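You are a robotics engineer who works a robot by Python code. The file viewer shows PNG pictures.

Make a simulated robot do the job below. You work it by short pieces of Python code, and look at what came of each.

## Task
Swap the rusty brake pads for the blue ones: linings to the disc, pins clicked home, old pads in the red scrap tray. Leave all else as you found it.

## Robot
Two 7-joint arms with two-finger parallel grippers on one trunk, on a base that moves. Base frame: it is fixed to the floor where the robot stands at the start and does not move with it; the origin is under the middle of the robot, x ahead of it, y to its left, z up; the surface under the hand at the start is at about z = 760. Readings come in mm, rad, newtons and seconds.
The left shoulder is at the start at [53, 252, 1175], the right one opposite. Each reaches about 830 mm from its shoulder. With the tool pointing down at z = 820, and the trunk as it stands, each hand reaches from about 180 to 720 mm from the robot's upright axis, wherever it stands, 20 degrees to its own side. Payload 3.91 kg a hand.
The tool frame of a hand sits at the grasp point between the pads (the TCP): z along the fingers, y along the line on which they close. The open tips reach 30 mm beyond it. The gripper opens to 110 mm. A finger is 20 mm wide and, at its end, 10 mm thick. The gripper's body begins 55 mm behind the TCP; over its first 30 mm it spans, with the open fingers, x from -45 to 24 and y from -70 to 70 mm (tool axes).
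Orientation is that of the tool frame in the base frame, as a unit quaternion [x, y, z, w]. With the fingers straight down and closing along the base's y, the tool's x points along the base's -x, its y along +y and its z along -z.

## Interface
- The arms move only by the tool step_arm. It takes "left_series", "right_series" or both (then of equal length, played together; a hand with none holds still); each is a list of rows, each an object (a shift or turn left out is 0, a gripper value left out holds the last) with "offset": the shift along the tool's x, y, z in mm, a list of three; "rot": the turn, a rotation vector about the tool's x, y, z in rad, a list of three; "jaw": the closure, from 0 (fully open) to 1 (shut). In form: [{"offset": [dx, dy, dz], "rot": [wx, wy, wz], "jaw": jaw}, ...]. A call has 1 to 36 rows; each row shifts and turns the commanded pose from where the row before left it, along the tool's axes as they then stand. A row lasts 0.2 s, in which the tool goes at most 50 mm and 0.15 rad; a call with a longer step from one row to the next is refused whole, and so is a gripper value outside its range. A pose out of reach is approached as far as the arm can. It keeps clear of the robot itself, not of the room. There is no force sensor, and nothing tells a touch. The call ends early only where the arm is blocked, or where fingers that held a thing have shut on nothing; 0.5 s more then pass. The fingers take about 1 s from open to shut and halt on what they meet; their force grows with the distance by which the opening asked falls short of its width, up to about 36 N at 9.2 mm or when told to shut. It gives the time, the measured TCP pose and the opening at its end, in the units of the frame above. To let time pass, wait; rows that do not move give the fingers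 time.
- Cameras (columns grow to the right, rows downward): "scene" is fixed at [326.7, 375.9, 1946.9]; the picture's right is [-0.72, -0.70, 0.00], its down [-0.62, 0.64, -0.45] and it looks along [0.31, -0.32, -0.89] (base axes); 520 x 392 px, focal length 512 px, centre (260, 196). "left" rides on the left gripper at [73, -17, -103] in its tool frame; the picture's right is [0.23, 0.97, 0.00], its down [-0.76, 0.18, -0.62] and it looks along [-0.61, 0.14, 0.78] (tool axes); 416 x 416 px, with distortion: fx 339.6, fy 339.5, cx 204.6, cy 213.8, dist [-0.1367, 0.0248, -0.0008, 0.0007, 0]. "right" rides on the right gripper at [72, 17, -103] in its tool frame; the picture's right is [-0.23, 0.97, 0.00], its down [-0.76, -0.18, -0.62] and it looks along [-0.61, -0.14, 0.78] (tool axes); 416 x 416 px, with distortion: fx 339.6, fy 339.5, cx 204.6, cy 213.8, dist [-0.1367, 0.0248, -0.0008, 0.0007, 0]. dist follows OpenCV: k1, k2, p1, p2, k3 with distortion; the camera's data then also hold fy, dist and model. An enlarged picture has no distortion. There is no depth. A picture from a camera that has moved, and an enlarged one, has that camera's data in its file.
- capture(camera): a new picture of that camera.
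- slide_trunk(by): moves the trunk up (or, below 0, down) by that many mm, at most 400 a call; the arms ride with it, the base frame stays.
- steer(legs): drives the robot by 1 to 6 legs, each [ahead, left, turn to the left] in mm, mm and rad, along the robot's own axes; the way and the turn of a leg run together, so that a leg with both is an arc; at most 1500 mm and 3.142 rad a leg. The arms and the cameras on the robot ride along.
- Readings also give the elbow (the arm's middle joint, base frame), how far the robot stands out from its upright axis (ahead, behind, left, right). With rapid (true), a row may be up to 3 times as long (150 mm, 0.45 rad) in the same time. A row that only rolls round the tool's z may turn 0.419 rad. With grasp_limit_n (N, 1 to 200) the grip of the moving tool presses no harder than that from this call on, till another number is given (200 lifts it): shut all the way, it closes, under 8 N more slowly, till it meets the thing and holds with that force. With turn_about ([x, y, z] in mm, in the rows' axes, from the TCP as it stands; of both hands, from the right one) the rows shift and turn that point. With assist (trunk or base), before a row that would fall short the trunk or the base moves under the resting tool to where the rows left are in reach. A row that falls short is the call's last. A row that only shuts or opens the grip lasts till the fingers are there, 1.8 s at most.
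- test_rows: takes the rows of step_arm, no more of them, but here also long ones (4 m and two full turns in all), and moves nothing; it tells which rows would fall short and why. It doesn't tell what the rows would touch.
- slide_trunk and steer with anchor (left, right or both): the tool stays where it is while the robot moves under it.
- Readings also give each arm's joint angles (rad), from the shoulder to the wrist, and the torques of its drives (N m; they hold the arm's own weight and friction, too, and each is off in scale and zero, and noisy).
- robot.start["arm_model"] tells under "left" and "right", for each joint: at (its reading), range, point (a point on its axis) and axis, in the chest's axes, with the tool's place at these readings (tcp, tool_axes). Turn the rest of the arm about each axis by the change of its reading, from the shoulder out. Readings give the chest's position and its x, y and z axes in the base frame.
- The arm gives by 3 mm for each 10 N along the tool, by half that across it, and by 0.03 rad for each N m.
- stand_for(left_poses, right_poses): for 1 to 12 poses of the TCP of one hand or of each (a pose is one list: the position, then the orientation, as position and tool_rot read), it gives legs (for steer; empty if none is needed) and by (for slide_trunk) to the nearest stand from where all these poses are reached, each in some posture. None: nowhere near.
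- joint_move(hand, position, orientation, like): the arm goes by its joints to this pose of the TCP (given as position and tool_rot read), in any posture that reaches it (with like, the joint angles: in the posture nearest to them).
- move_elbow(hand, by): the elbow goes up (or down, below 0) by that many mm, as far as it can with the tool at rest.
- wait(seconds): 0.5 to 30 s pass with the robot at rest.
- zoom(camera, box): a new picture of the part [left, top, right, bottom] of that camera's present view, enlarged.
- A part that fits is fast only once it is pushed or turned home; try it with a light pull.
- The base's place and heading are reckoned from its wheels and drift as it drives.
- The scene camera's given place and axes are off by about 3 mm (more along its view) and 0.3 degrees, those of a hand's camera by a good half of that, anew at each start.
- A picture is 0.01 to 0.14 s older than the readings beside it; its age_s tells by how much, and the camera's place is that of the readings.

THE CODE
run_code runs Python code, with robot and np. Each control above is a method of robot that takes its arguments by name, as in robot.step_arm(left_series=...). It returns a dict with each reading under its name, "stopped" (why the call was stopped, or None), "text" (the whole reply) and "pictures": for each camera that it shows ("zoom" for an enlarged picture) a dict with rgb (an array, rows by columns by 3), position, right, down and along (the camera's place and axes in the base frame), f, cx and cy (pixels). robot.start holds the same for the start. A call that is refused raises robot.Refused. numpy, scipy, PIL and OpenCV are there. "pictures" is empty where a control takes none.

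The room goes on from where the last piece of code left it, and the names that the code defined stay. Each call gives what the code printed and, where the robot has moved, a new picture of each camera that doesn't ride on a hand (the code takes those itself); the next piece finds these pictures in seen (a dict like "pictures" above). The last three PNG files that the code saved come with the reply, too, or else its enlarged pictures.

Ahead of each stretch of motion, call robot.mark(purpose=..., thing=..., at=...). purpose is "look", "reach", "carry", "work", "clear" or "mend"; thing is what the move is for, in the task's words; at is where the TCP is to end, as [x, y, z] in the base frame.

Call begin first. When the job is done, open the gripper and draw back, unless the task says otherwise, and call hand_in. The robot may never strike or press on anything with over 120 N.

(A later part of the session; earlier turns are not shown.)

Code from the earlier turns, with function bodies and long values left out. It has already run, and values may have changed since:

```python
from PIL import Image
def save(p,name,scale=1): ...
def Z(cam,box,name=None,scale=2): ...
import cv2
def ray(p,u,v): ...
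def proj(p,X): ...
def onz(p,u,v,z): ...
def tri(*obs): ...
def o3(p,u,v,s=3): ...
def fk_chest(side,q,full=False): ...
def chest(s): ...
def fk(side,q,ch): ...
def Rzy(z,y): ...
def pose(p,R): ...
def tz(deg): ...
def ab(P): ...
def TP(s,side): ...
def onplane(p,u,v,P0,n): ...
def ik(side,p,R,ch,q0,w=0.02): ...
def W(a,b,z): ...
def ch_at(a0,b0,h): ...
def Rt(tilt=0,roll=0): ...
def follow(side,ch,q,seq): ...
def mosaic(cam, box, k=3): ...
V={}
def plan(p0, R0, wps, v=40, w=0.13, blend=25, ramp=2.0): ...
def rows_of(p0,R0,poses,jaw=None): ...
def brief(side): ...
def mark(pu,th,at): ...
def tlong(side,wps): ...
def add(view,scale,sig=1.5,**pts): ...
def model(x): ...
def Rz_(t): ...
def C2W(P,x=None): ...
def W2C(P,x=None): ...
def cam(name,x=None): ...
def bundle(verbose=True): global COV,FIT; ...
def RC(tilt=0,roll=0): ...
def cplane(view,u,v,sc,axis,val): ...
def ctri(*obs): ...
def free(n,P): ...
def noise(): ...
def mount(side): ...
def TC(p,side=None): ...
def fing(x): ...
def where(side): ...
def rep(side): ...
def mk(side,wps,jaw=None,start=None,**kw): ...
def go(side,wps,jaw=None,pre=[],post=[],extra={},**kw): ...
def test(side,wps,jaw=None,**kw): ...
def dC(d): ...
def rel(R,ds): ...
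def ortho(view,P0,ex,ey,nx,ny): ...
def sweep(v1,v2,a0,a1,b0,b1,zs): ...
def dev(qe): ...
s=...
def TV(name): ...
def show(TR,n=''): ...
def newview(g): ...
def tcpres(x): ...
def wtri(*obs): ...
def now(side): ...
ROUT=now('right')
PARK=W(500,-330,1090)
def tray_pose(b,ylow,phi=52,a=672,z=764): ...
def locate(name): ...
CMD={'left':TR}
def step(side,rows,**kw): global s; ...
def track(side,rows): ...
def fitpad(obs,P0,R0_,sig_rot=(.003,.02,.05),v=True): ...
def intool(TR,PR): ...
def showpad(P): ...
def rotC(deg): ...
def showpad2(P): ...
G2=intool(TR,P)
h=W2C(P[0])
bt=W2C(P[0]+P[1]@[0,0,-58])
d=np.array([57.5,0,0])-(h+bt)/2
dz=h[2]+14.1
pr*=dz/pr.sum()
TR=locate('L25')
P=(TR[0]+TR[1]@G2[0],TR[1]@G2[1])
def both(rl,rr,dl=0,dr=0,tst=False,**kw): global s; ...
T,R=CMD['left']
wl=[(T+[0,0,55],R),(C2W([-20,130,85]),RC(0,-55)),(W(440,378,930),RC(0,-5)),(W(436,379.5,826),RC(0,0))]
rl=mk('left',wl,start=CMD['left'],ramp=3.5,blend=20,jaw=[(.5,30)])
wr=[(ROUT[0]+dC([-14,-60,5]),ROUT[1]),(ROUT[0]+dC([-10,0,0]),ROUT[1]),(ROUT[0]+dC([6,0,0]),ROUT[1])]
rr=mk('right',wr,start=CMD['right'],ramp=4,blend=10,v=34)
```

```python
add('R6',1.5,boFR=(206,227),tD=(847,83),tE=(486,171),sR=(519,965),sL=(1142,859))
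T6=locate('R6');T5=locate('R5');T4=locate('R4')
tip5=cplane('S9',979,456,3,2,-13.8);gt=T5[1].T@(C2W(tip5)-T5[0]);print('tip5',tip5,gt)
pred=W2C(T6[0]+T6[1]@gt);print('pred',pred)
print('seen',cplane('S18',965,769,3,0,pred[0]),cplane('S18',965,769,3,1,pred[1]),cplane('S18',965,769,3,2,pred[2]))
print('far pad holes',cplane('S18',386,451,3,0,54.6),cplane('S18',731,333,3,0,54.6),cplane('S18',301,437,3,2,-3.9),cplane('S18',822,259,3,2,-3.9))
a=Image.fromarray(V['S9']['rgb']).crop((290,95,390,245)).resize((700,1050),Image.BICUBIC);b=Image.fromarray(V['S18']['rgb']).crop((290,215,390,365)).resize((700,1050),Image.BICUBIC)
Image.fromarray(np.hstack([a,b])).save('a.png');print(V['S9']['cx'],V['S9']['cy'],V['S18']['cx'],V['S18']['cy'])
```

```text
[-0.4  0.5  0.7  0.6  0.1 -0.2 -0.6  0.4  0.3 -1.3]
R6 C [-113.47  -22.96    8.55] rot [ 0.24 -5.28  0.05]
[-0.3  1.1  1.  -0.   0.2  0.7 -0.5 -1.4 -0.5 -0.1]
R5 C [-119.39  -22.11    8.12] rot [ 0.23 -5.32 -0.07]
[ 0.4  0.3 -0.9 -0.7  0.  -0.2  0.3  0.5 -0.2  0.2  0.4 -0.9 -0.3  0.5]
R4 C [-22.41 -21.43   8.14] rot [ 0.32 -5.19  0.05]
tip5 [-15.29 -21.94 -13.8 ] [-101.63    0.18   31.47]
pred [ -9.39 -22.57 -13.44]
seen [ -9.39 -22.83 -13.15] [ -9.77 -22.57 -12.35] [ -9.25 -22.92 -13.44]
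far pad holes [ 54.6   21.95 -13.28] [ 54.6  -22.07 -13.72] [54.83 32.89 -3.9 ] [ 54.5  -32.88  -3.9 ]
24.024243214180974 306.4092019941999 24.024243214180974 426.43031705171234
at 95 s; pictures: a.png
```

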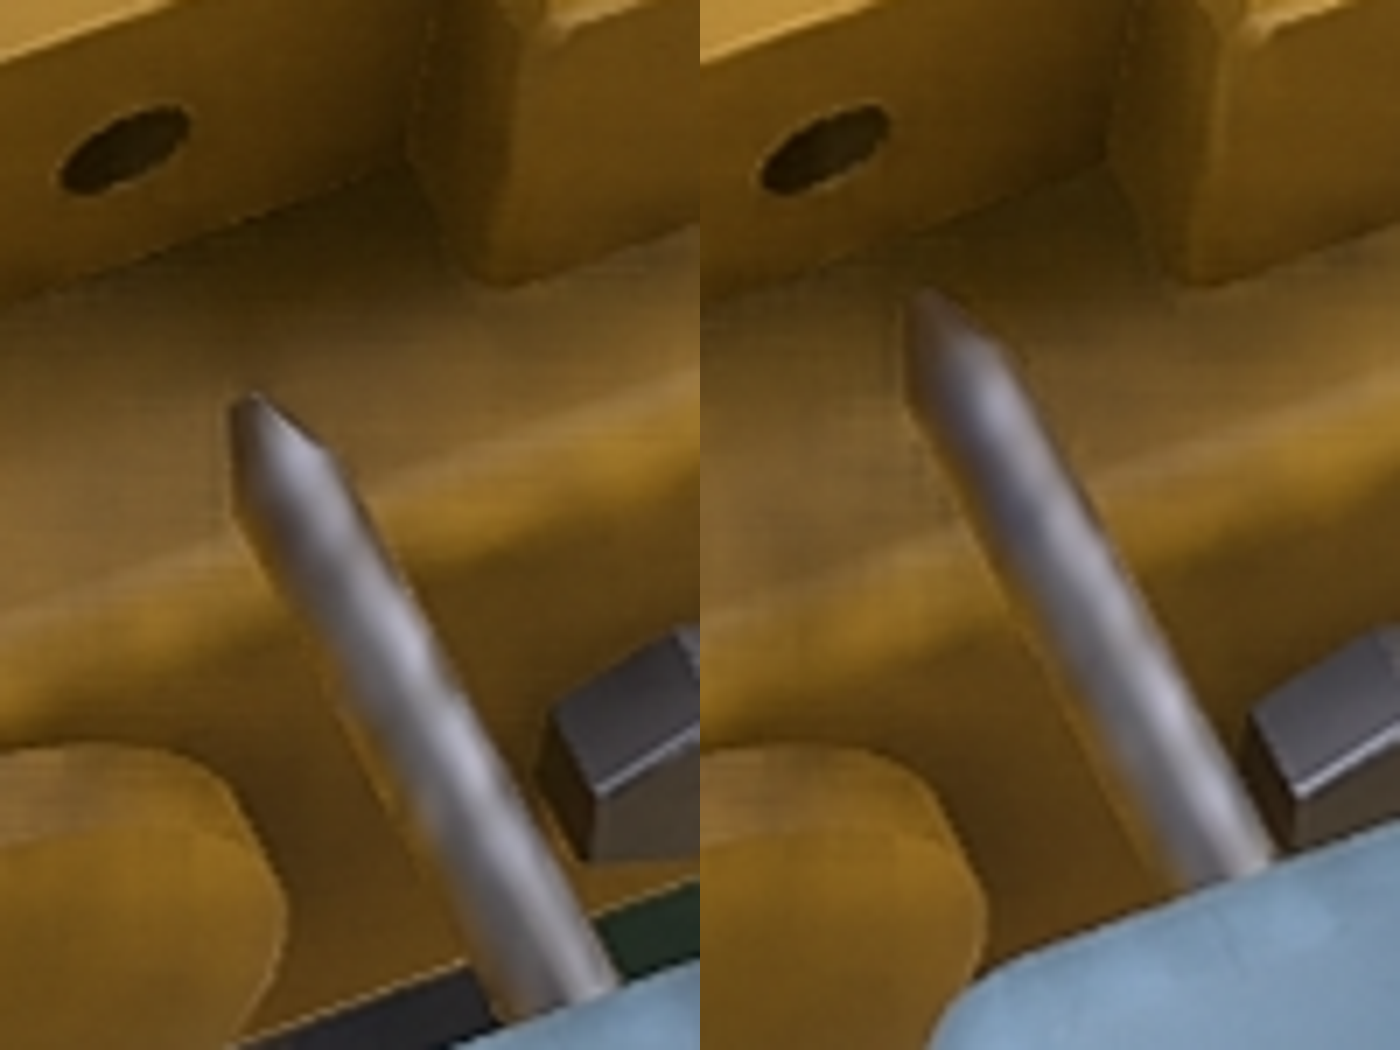

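```python
mark('work','right pin',C2W([-22,-22,8]))
R=CMD['right'][1]
step('right',rel(R,[[2,0.85,-0.45],[4,0,0],[5,0,0],[5,0,0],[6,0,0],[7,0,0],[8,0,0],[8,0,0],[6,0,0],[3,0,0]]))
V['R7']=mosaic('right',[90,50,370,290],3);save(V['R7'],'a.png',1.5)
V['S19']=mosaic('scene',[256,125,342,190],6);save(V['S19'],'b.png',3)
```

```text
cmd C [-59.73 -21.42   7.  ] rot [ 0.26 -5.3  -0.1 ]
right t 96.8 C [-62.89 -22.14   7.24] abz [ 537.37  175.67 1049.22] rot [ 0.12 -5.04 -0.02] open 13.5 
  q [2.293, -0.14, -1.737, 1.405, -1.304, 1.415, -1.628] tq [21.06, 5.68, 5.35, -6.38, -1.24, -0.33, -0.09] elbow [ 469.48 -129.   1273.3 ] chestz 1182.0 stopped None
at 97 s; pictures: scene, a.png, b.png
```

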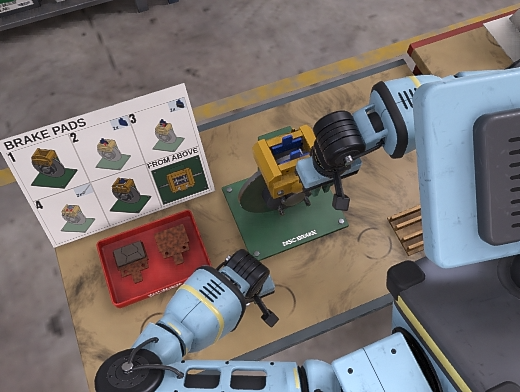

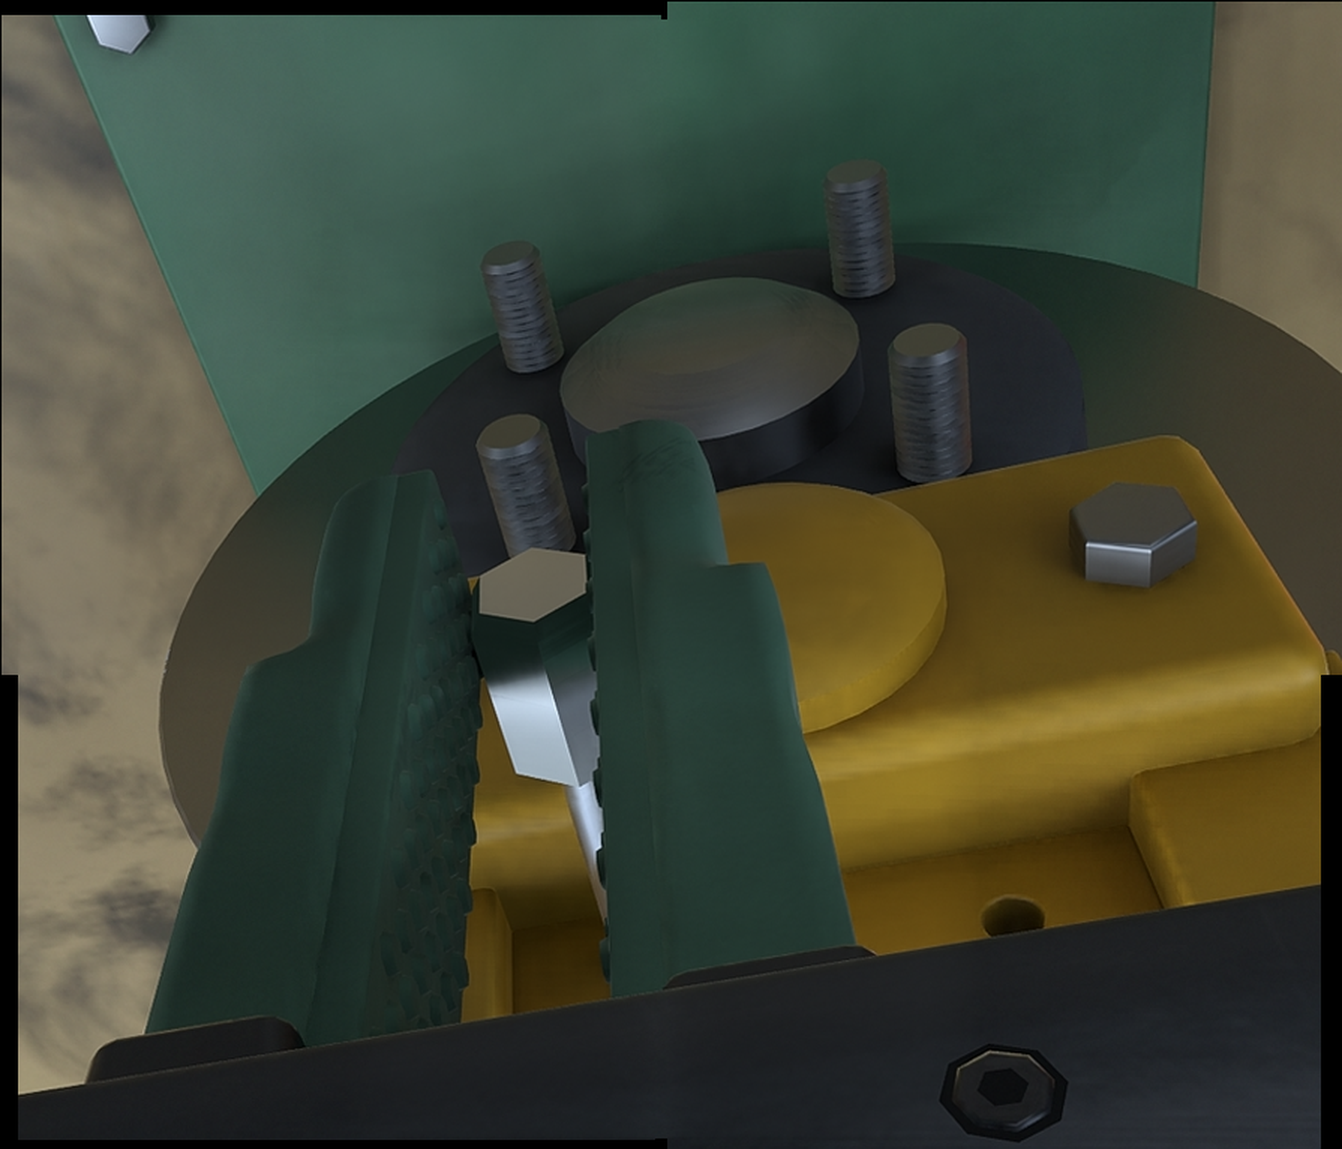

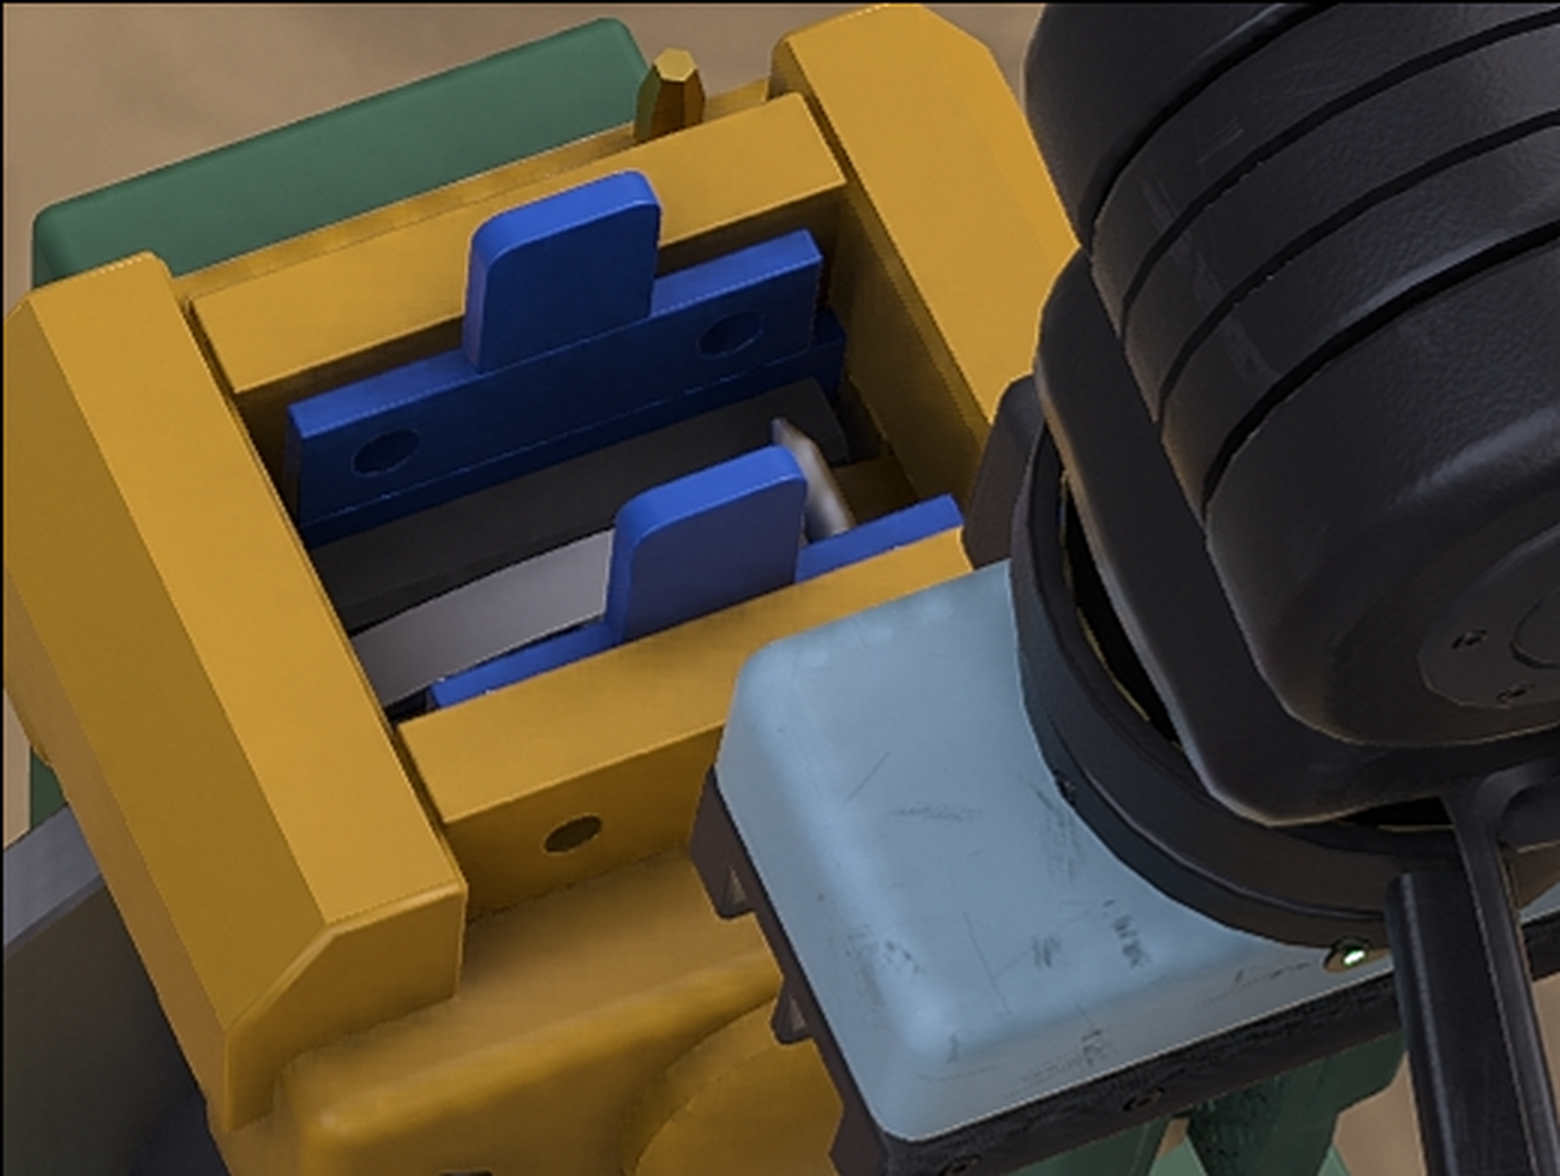

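```python
print(cplane('S19',778,420,3,2,-13.8))
step('right',rel(R,[[d,0,0] for d in (3,5,5,5,5,5,5,4,3,2.3)]))
V['R8']=mosaic('right',[90,50,370,290],3);save(V['R8'],'a.png',1.5)
V['S20']=mosaic('scene',[256,125,342,190],6);save(V['S20'],'b.png',2)
```

```text
[ 41.67 -22.32 -13.8 ]
cmd C [-17.43 -21.42   7.  ] rot [ 0.26 -5.3  -0.1 ]
right t 99.2 C [-22.04 -21.54   7.62] abz [ 578.22  176.12 1049.6 ] rot [ 0.01 -4.64 -0.08] open 13.5 
  q [2.257, -0.169, -1.744, 1.23, -1.307, 1.447, -1.77] tq [23.45, 6.01, 4.79, -7.74, -2.03, -1.34, -0.09] elbow [ 471.51 -116.88 1262.9 ] chestz 1182.0 stopped None
at 99 s; pictures: scene, a.png, b.png
```

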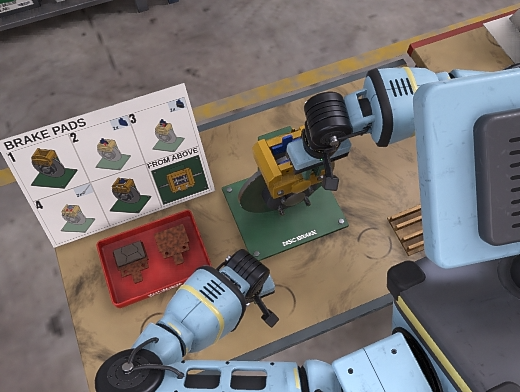

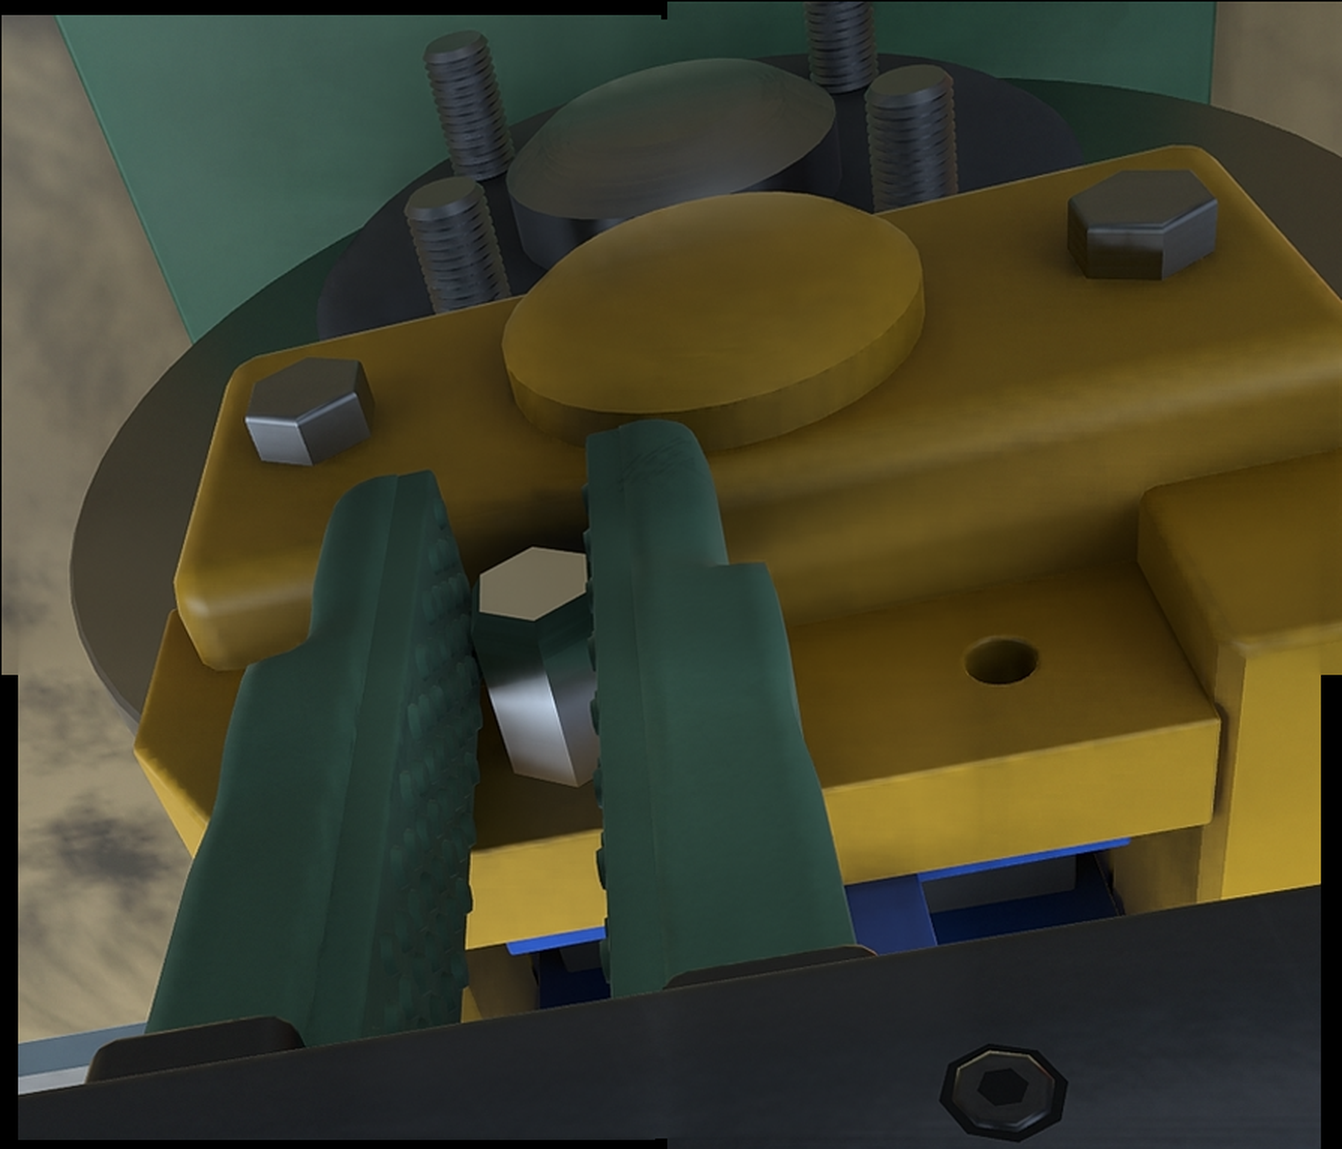

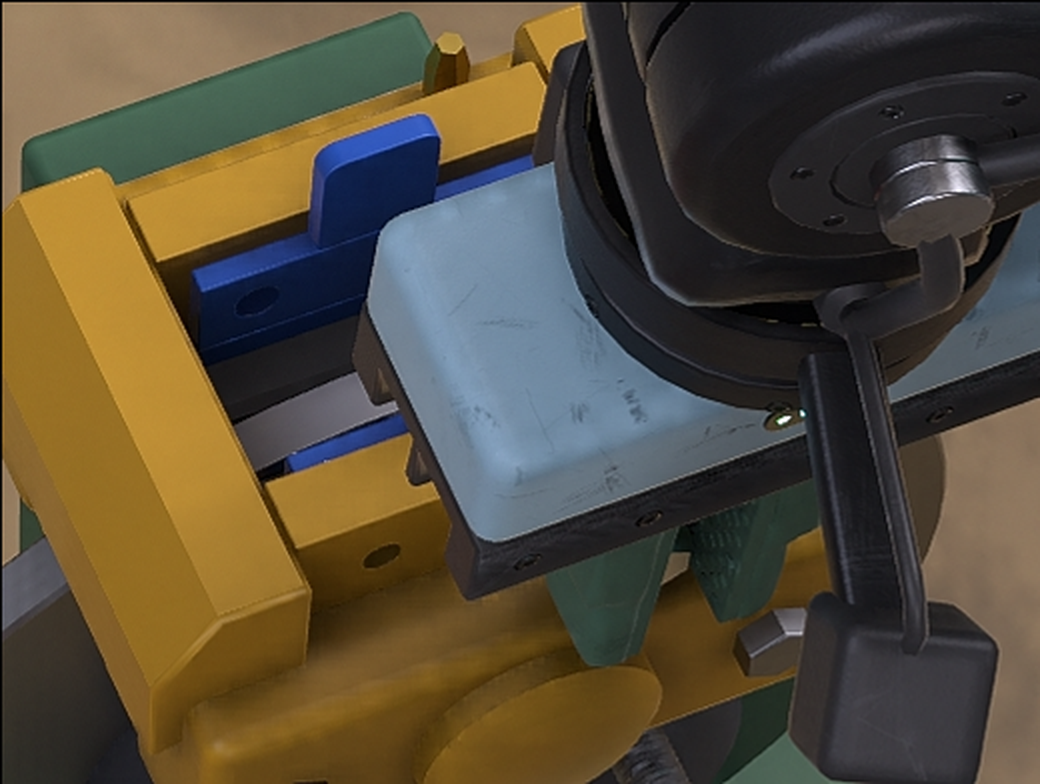

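```python
add('R8',1.5,FL=(1219,719),BL=(1212,823),sR=(311,465),sL=(1162,278),holeL=(1002,660));locate('R8')
print('now',cplane('R8',578,787,1.5,2,FIT['rz']),'orig gripped',cplane('R4',579,784,1.5,2,FIT['rz']),'orig',cplane('R3',568,789,1.5,2,FIT['rz']))
step('right',rel(R,[[2,0,0],[2,0,0]]))
V['R9']=mosaic('right',[90,50,370,290],3);save(V['R9'],'a.png',1.5)
def follow_pts(v0,v1,pts,sc=1.5,win=21):
    g0=cv2.cvtColor(V[v0]['rgb'],cv2.COLOR_RGB2GRAY);g1=cv2.cvtColor(V[v1]['rgb'],cv2.COLOR_RGB2GRAY);out={}
    for k,(u,v) in pts.items():
        x,y=(u+.5)/sc-.5,(v+.5)/sc-.5;t=cv2.getRectSubPix(g0,(win,win),(x,y));S=cv2.getRectSubPix(g1,(win+50,win+50),(x,y))
        m=cv2.matchTemplate(S,t,cv2.TM_CCOEFF_NORMED);j,i=np.unravel_index(m[1:-1,1:-1].argmax(),(49,49));i+=1;j+=1
        dx=(m[j,i-1]-m[j,i+1])/(2*(m[j,i-1]-2*m[j,i]+m[j,i+1]));dy=(m[j-1,i]-m[j+1,i])/(2*(m[j-1,i]-2*m[j,i]+m[j+1,i]))
        out[k]=(float(u+(i-25+dx)*sc),float(v+(j-25+dy)*sc))
    return out
REF_R=dict(FL=(1219,719),BL=(1212,823),sR=(311,465),sL=(1162,278),holeL=(1002,660),rid=(578,787))
def pin_depth(v0,ref,v1):
    p=follow_pts(v0,v1,ref);rid=p.pop('rid');add(v1,1.5,**p);locate(v1);print('head ridge',cplane(v1,*rid,1.5,2,FIT['rz']),rid)
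pin_depth('R8',REF_R,'R9')
```

```text
[ 0.5  0.2 -1.  -0.6  0.3 -0.2  0.7 -0.1 -0.7  0.3]
R8 C [-22.11 -21.13   7.87] rot [ 0.02 -4.61 -0.1 ]
now [ -0.55 -21.31  -6.09] orig gripped [ -0.63 -21.37  -6.09] orig [ -0.69 -21.94  -6.09]
cmd C [-13.43 -21.42   7.  ] rot [ 0.26 -5.3  -0.1 ]
right t 99.9 C [-21.65 -21.44   7.73] abz [ 578.6   176.21 1049.71] rot [-0.08 -4.24  0.05] open 13.5 
  q [2.253, -0.175, -1.744, 1.213, -1.302, 1.456, -1.784] tq [24.62, 8.78, 4.21, -11.22, -3.34, -2.39, -0.07] elbow [ 468.35 -119.89 1259.3 ] chestz 1183.5 stopped None
[ 0.4  0.2 -1.  -0.9  0.1 -0.1  0.4 -0.3 -0.   0.8]
R9 C [-21.9  -21.09   7.98] rot [-0.08 -4.21  0.04]
head ridge [ -0.48 -21.29  -6.09] (577.4226345270872, 787.0212797005661)
at 100 s; pictures: scene, a.png
```

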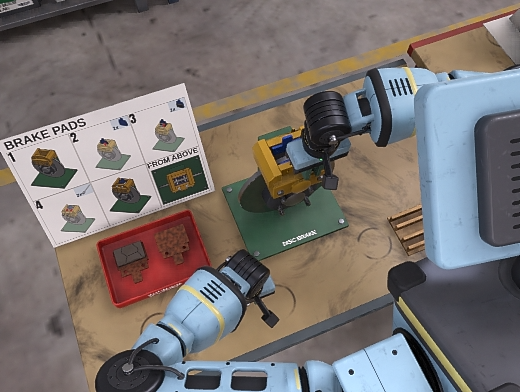

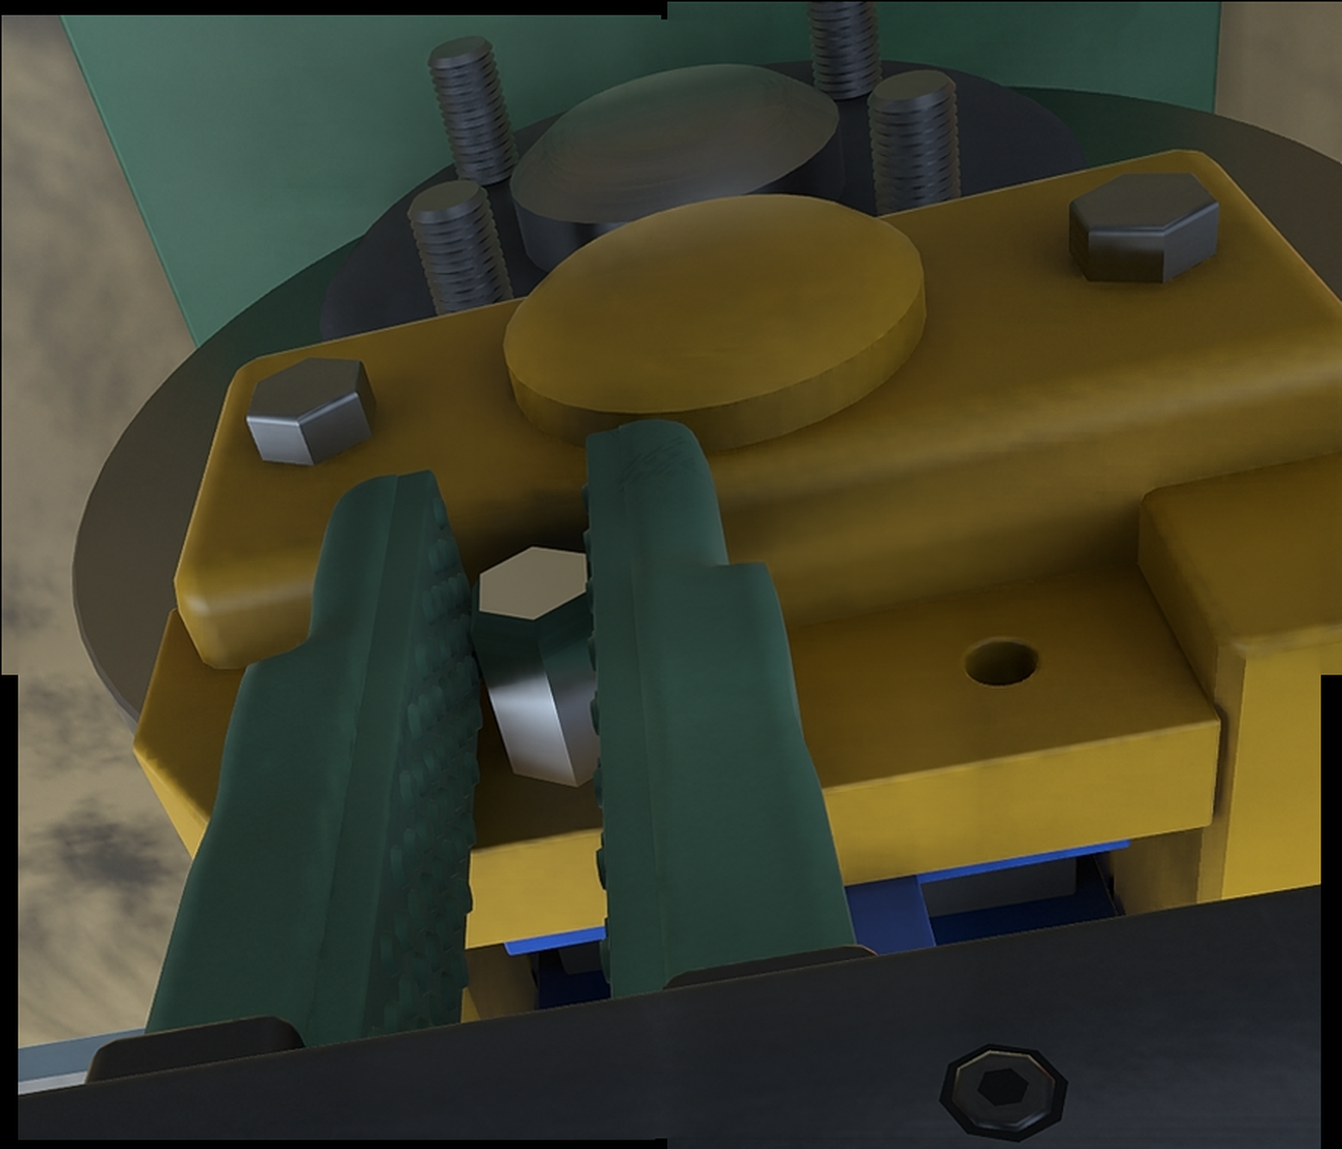

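```python
step('right',rel(R,[[-4,-.2,0],[-4,-.2,0],[-2,0,0],[-1,0,0]]))
V['R10']=mosaic('right',[90,50,370,290],3);save(V['R10'],'a.png',1)
pin_depth('R8',REF_R,'R10')
def force(side,s0,s1):
    ch=chest(s1);p,Rr,P,A=fk_chest(side,s1[side+'_joint angles'],True);pt=p+Rr[:,2]*22
    J=np.cross(A,pt-P);dt=np.array(s1[side+'_joint torques'])-s0[side+'_joint torques'];w=1/np.array([.6,.6,.4,.4,.1,.1,.1])
    return ab(ch[1]@np.linalg.lstsq(J*w[:,None],dt*w,rcond=None)[0])
for k in('R7','R8','R9','R10'): print(k,force('right',V['R3']['state'],V[k]['state']))
print('L5',force('left',V['L3']['state'],V['L5']['state']))
```

```text
cmd C [-24.43 -21.82   7.  ] rot [ 0.26 -5.3  -0.1 ]
right t 100.9 C [-22.06 -21.43   7.52] abz [ 578.2   176.23 1049.5 ] rot [ 0.33 -5.31 -0.07] open 13.5 
  q [2.262, -0.162, -1.742, 1.253, -1.319, 1.438, -1.751] tq [21.75, 0.87, 5.92, -1.28, 0.46, -0.09, 0.12] elbow [ 469.5  -120.26 1262.2 ] chestz 1182.1 stopped None
[ 0.1 -0.  -1.4 -0.8 -0.2 -0.6 -0.1 -0.   1.4  1.2]
R10 C [-22.24 -21.27   7.68] rot [ 0.32 -5.28 -0.09]
head ridge [ -0.58 -21.33  -6.09] (578.2034303769469, 786.059747159481)
R7 [0.01 0.   0.  ]
R8 [0.01 0.   0.  ]
R9 [0.02 0.01 0.  ]
R10 [-0.  0. -0.]
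L5 [-0.01 -0.    0.  ]
at 101 s; pictures: scene, a.png
```

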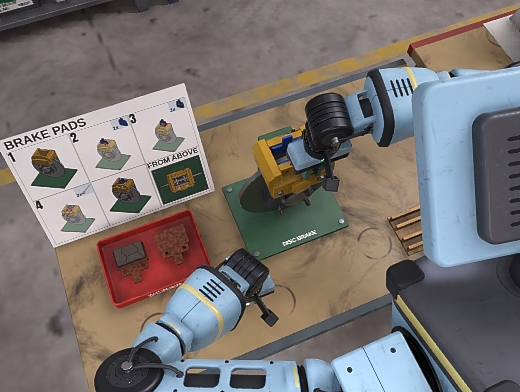

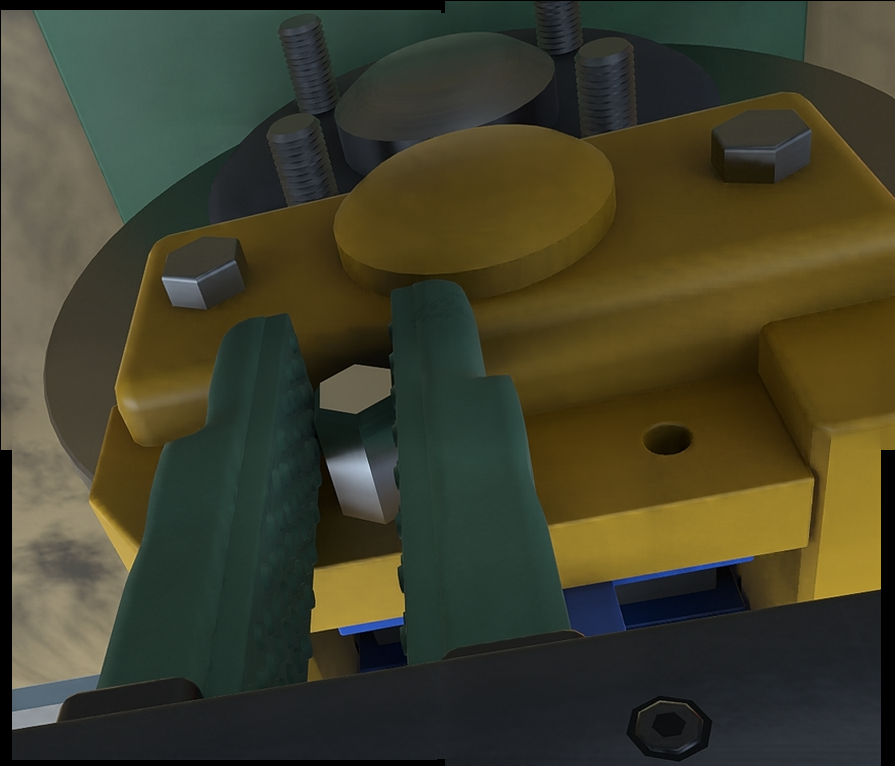

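```python
for k in('R7','R8','R9','R10'): print(k,1000*force('right',V['R3']['state'],V[k]['state']))
print('L5',1000*force('left',V['L3']['state'],V['L5']['state']))
print('tip',wtri(('L26',545,1147,1.5),('L9',468,169,1.2),('S8',738,37,2)))
print('ridge',wtri(('L26',645,738,1.5),('L9',165,110,1.2),('S8',890,392,2),('L24',1209,911,1.5)))
c=cam('L26');T26=TC(V['L26']);print('tcp',ab(T26[0]),ab(now('left')[0]))
for n,uv,z in(('ridge',(645,738),774.5),('r',(592,709),770.7),('l',(700,729),770.7),('end',(676,555),768),('tip',(545,1147),762.7),('cone',(548,1128),763)): print(n,ab(onz(*o3(c,*uv,1.5),z)))
OBSP=(C2W([-45,-190,130]),Rz_(np.radians(75))@RC(20))
t,A=mount('right');B=OBSP[1]@A
print(proj(dict(position=OBSP[0]+OBSP[1]@t,right=B[:,0],down=B[:,1],along=B[:,2],f=339.6,cx=204.6,cy=213.8),C2W([[-9,22,-14],[0,22,-14],[-90,22,-14],[81,22,-14],[81,-22,-14]])))
T,R=CMD['right']
wr=[(T+dC([-3,0,45]),R),OBSP]
test('right',wr,start=CMD['right'],ramp=3,blend=15)
```

```text
R7 [5.91 0.62 0.46]
R8 [10.73  3.48  0.69]
R9 [18.66  6.49  0.93]
R10 [-3.22  0.48 -0.09]
L5 [-12.17  -1.03   3.78]
tip (array([537.1 , 380.27, 763.94]), array([0.2 , 0.24, 0.38]))
ridge (array([455.2 , 379.89, 775.37]), array([0.15, 1.17, 0.57, 0.87]))
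tcp [436.01 380.62 826.78] [436.25 380.25 826.33]
ridge [455.86 379.9  774.5 ]
r [455.61 373.34 770.7 ]
l [455.44 386.43 770.7 ]
end [435.61 379.18 768.  ]
tip [538.66 380.47 762.7 ]
cone [534.1  380.23 763.  ]
[[253.24 192.49]
 [245.77 195.09]
 [326.63 166.99]
 [183.72 216.65]
 [163.64 199.52]]
15 every row is in reach
at 101 s; pictures: scene
```

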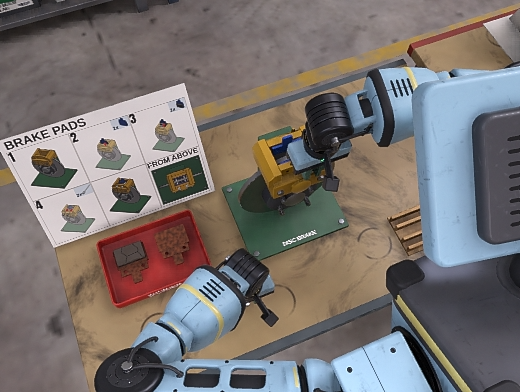

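```python
mark('clear','right pin',OBSP[0])
step('right',[dict(rel(CMD['right'][1],[[1.5,0,0]])[0],jaw=1-30/110),{}])
T,R=CMD['right']
rr=mk('right',[(T+dC([-3,0,45]),R),OBSP],start=CMD['right'],ramp=3,blend=15,jaw=[(.65,110)])
TL,RL=CMD['left'];tg=TL+W(-.9,-.9,-36.2)
rl=mk('left',[(tg,RL)],start=CMD['left'],v=14)
mark('reach','left pin',tg)
both(rl,rr,dl=len(rr)-len(rl))
V['L27']=mosaic('left',[130,110,270,280],5)
step('left',[{'jaw':1}])
V['L28']=mosaic('left',[130,110,270,280],5)
Image.fromarray(np.hstack([V['L27']['rgb'],V['L28']['rgb']])).save('a.png')
V['R11']=mosaic('right',[140,130,300,250],5);save(V['R11'],'b.png',2)
V['S21']=mosaic('scene',[250,120,336,185],6);save(V['S21'],'c.png',2)
```

```text
cmd C [-22.93 -21.82   7.  ] rot [ 0.26 -5.3  -0.1 ]
right t 101.4 C [-22.56 -21.12   7.63] abz [ 577.7   176.54 1049.6 ] rot [ 0.27 -5.36 -0.05] open 30.5 
  q [2.262, -0.162, -1.744, 1.253, -1.319, 1.438, -1.752] tq [21.26, 3.8, 5.45, -3.63, -0.12, 0.01, 0.03] elbow [ 469.5  -120.26 1262.2 ] chestz 1181.1 stopped None
cmd C [-165.93  180.39 -252.18] rot [-0.  0. -0.]
left t 105.5 C [-167.72  180.61 -251.64] abz [433.32 378.83 790.34] rot [ 0.28 -0.06  0.16] open 30.8 
  q [1.834, 1.21, -2.126, 2.196, 1.086, -1.072, 1.126] tq [10.76, 1.48, 6.25, 0.63, -0.17, -0.08, -0.08] elbow [ 296.24  602.71 1141.8 ] chestz 1183.3 stopped None
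cmd C [ -45. -190.  130.] rot [ 13.02 -17.1   74.19]
right t 105.5 C [ -41.82 -189.1   131.48] abz [ 557.8     8.63 1173.46] rot [ 12.9  -17.22  74.15] open 109.8 
  q [1.88, 0.349, -0.899, 1.81, -1.552, 1.868, -3.012] tq [22.11, -0.8, 5.26, -0.18, -0.05, -0.39, 0.01] elbow [ 482.21 -291.71 1168.  ] chestz 1183.3 stopped None
cmd C [-165.93  180.39 -252.18] rot [-0.  0. -0.]
left t 106.1 C [-167.68  180.63 -251.65] abz [433.36 378.84 790.33] rot [ 0.27 -0.06  0.16] open 13.5 
  q [1.834, 1.21, -2.126, 2.196, 1.087, -1.072, 1.124] tq [10.53, 1.54, 6.87, -0.2, -0.13, 0.03, -0.16] elbow [ 296.24  602.71 1141.8 ] chestz 1183.3 stopped None
at 106 s; pictures: scene, a.png, b.png, c.png
```

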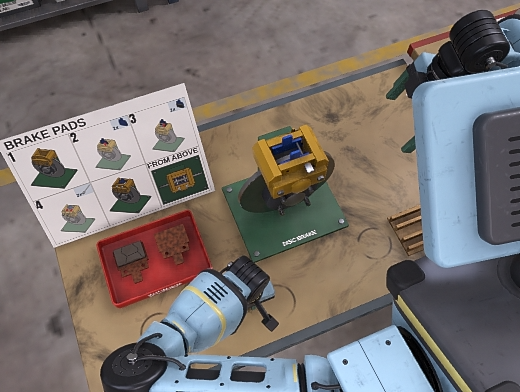

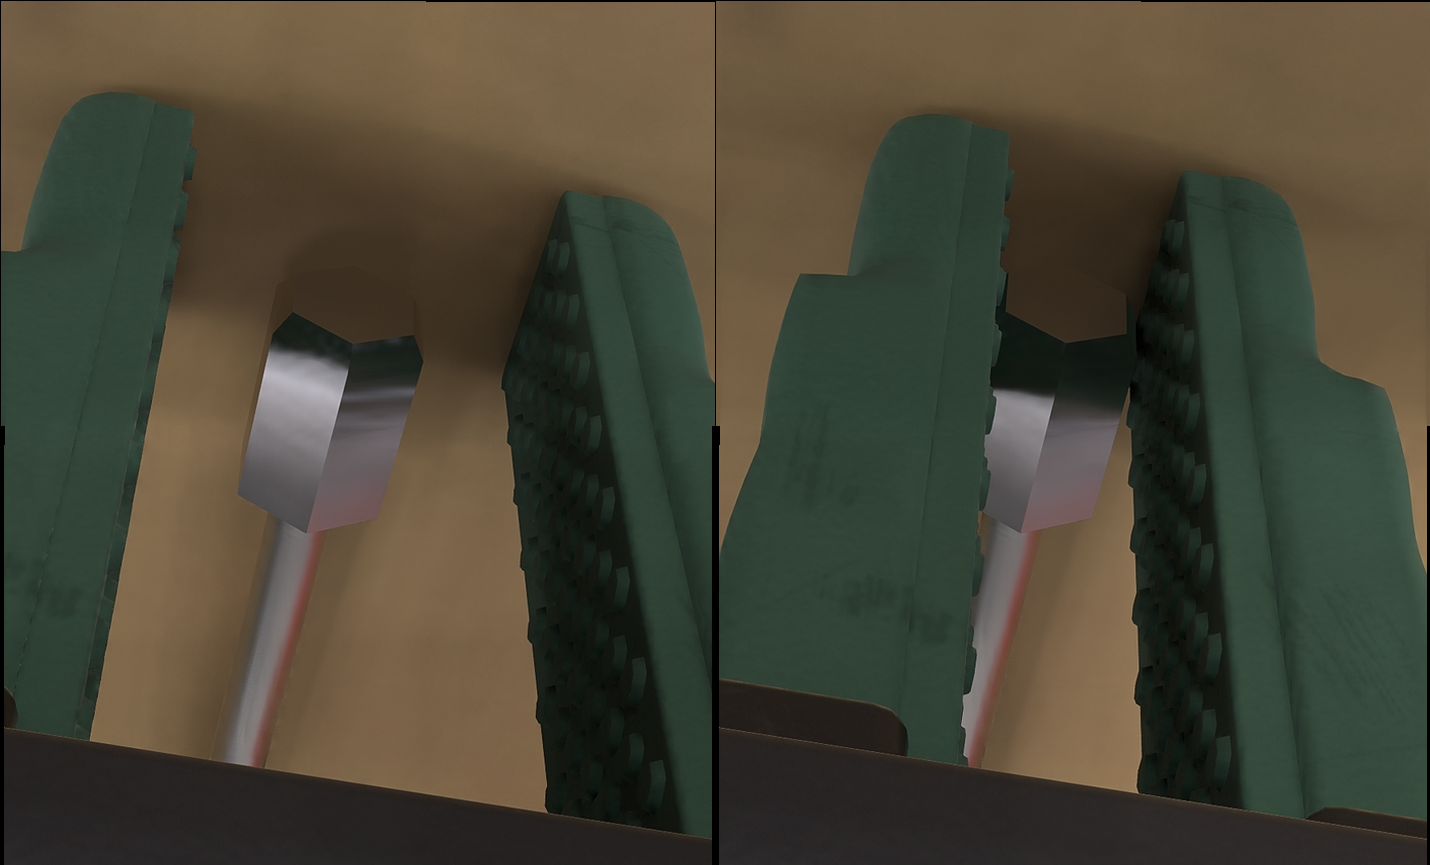

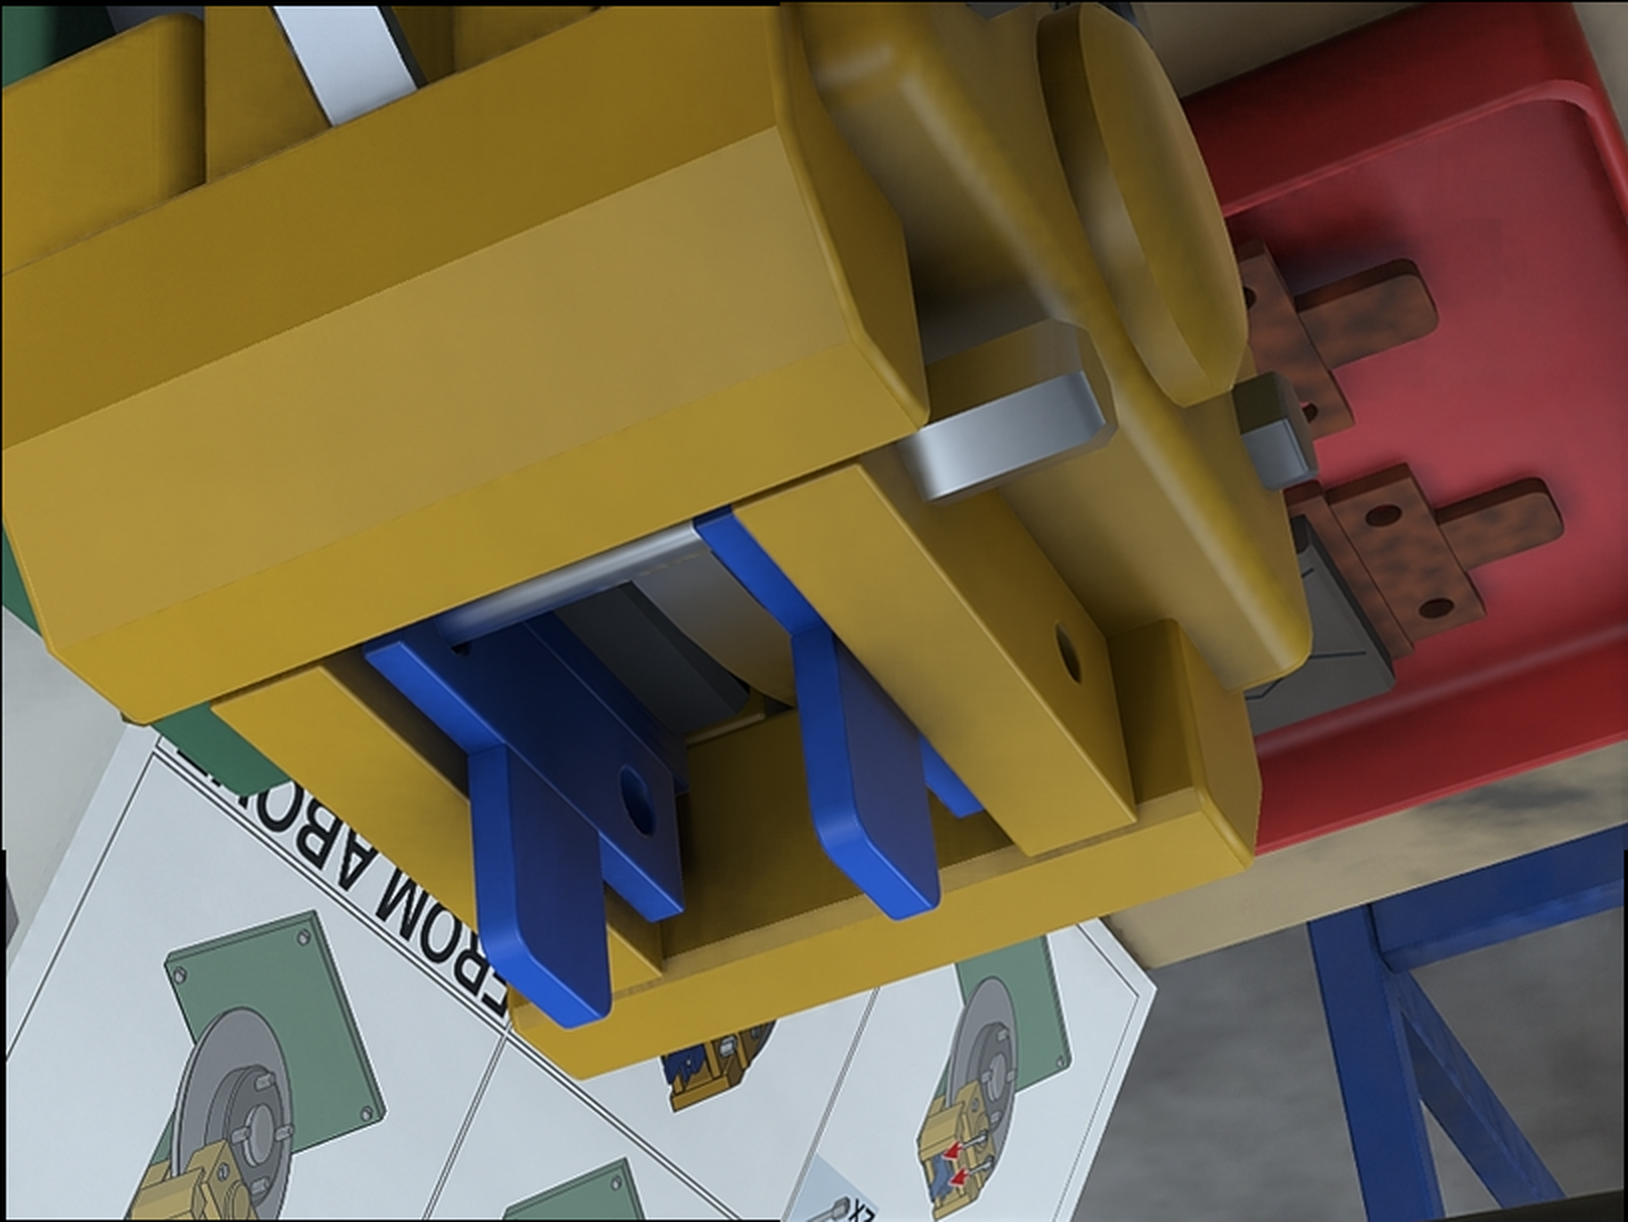

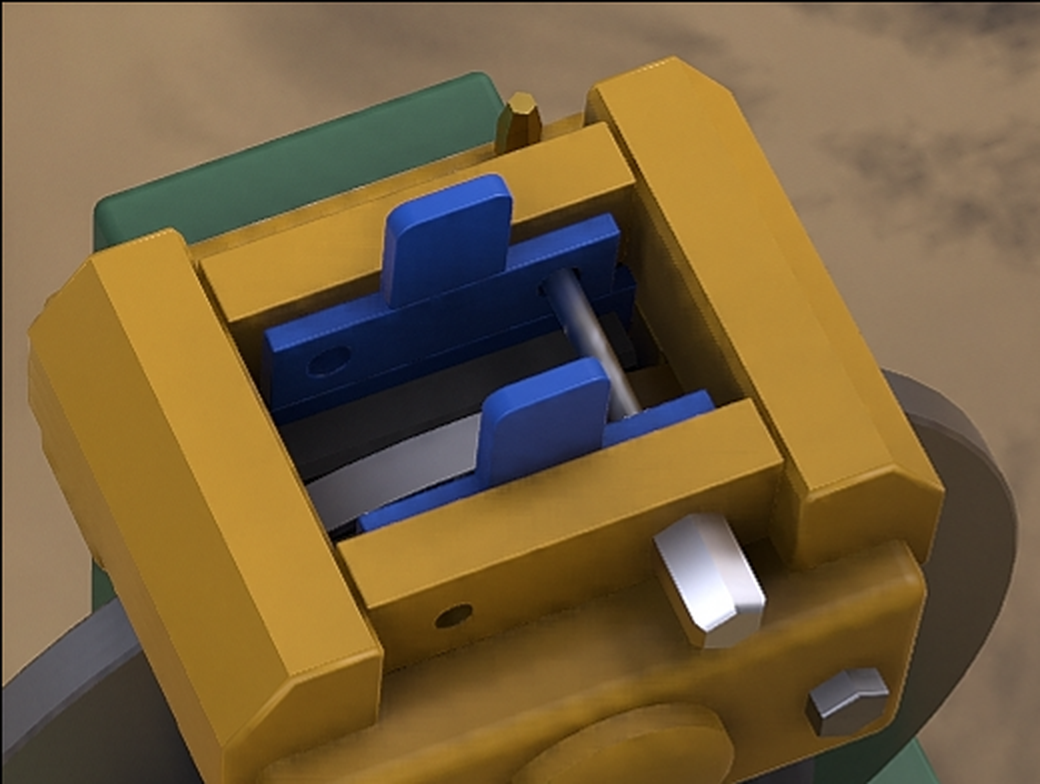

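```python
T28=TC(V['L28']);zt=T28[0][2]-14.9
rid=onz(cam('L28'),307,533,zt);sh=rid-[0,0,7.5]+dC([-.37,0,0]);gs=T28[1].T@(sh-T28[0]);print('shoulder in tool',gs)
RI=RC(2.8);tgt=C2W([-92,22,-13.7])-RI@gs;print(W2C(tgt))
T,R=CMD['left']
wl=[(T+[0,0,60],RC(1)),(W(458,330,1040),RI),(tgt+dC([-20,25,2]),RI),(tgt+dC([-12,0,0]),RI),(tgt,RI)]
kw=dict(ramp=4,blend=12,v=36)
for p,Rr in plan(T,R,wl,**kw): print(W2C(p)+[103,0,-22])
test('left',wl,start=CMD['left'],**kw)
mark('carry','left pin',tgt)
go('left',wl,start=CMD['left'],**kw)
V['L29']=mosaic('left',[60,60,330,290],3);save(V['L29'],'a.png',1.5)
V['R12']=mosaic('right',[180,130,340,250],5);save(V['R12'],'b.png',2)
```

```text
shoulder in tool [-20.24   0.15  22.42]
[-113.31   21.85    7.71]
[ -62.93  180.39 -269.83]
[ -62.93  180.39 -256.79]
[ -62.93  180.39 -235.06]
[ -61.8   178.02 -204.99]
[ -57.75  169.51 -171.5 ]
[ -53.69  160.97 -138.01]
[ -49.62  152.43 -104.52]
[-45.56 143.88 -71.03]
[-41.5  135.33 -37.56]
[-37.57 111.55 -21.18]
[-33.73  77.37 -16.49]
[-29.98  47.54 -12.82]
[-23.52  27.49 -13.84]
[-14.47  22.11 -14.27]
[-10.31  21.85 -14.29]
15 every row is in reach
cmd C [-113.31   21.85    7.71] rot [-0.01 -2.8   0.  ]
left t 109.6 C [-113.88   22.96    9.33] abz [ 486.55  220.97 1051.3 ] rot [ 0.26 -3.06 -0.13] open 13.5 
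  q [2.332, 0.796, -1.742, 2.241, 1.77, -1.484, 1.41] tq [14.11, -1.16, 7.57, -3.69, -0.29, 0.1, -0.17] elbow [ 400.32  519.08 1256.5 ] chestz 1180.0 stopped None
at 110 s; pictures: scene, a.png, b.png
```

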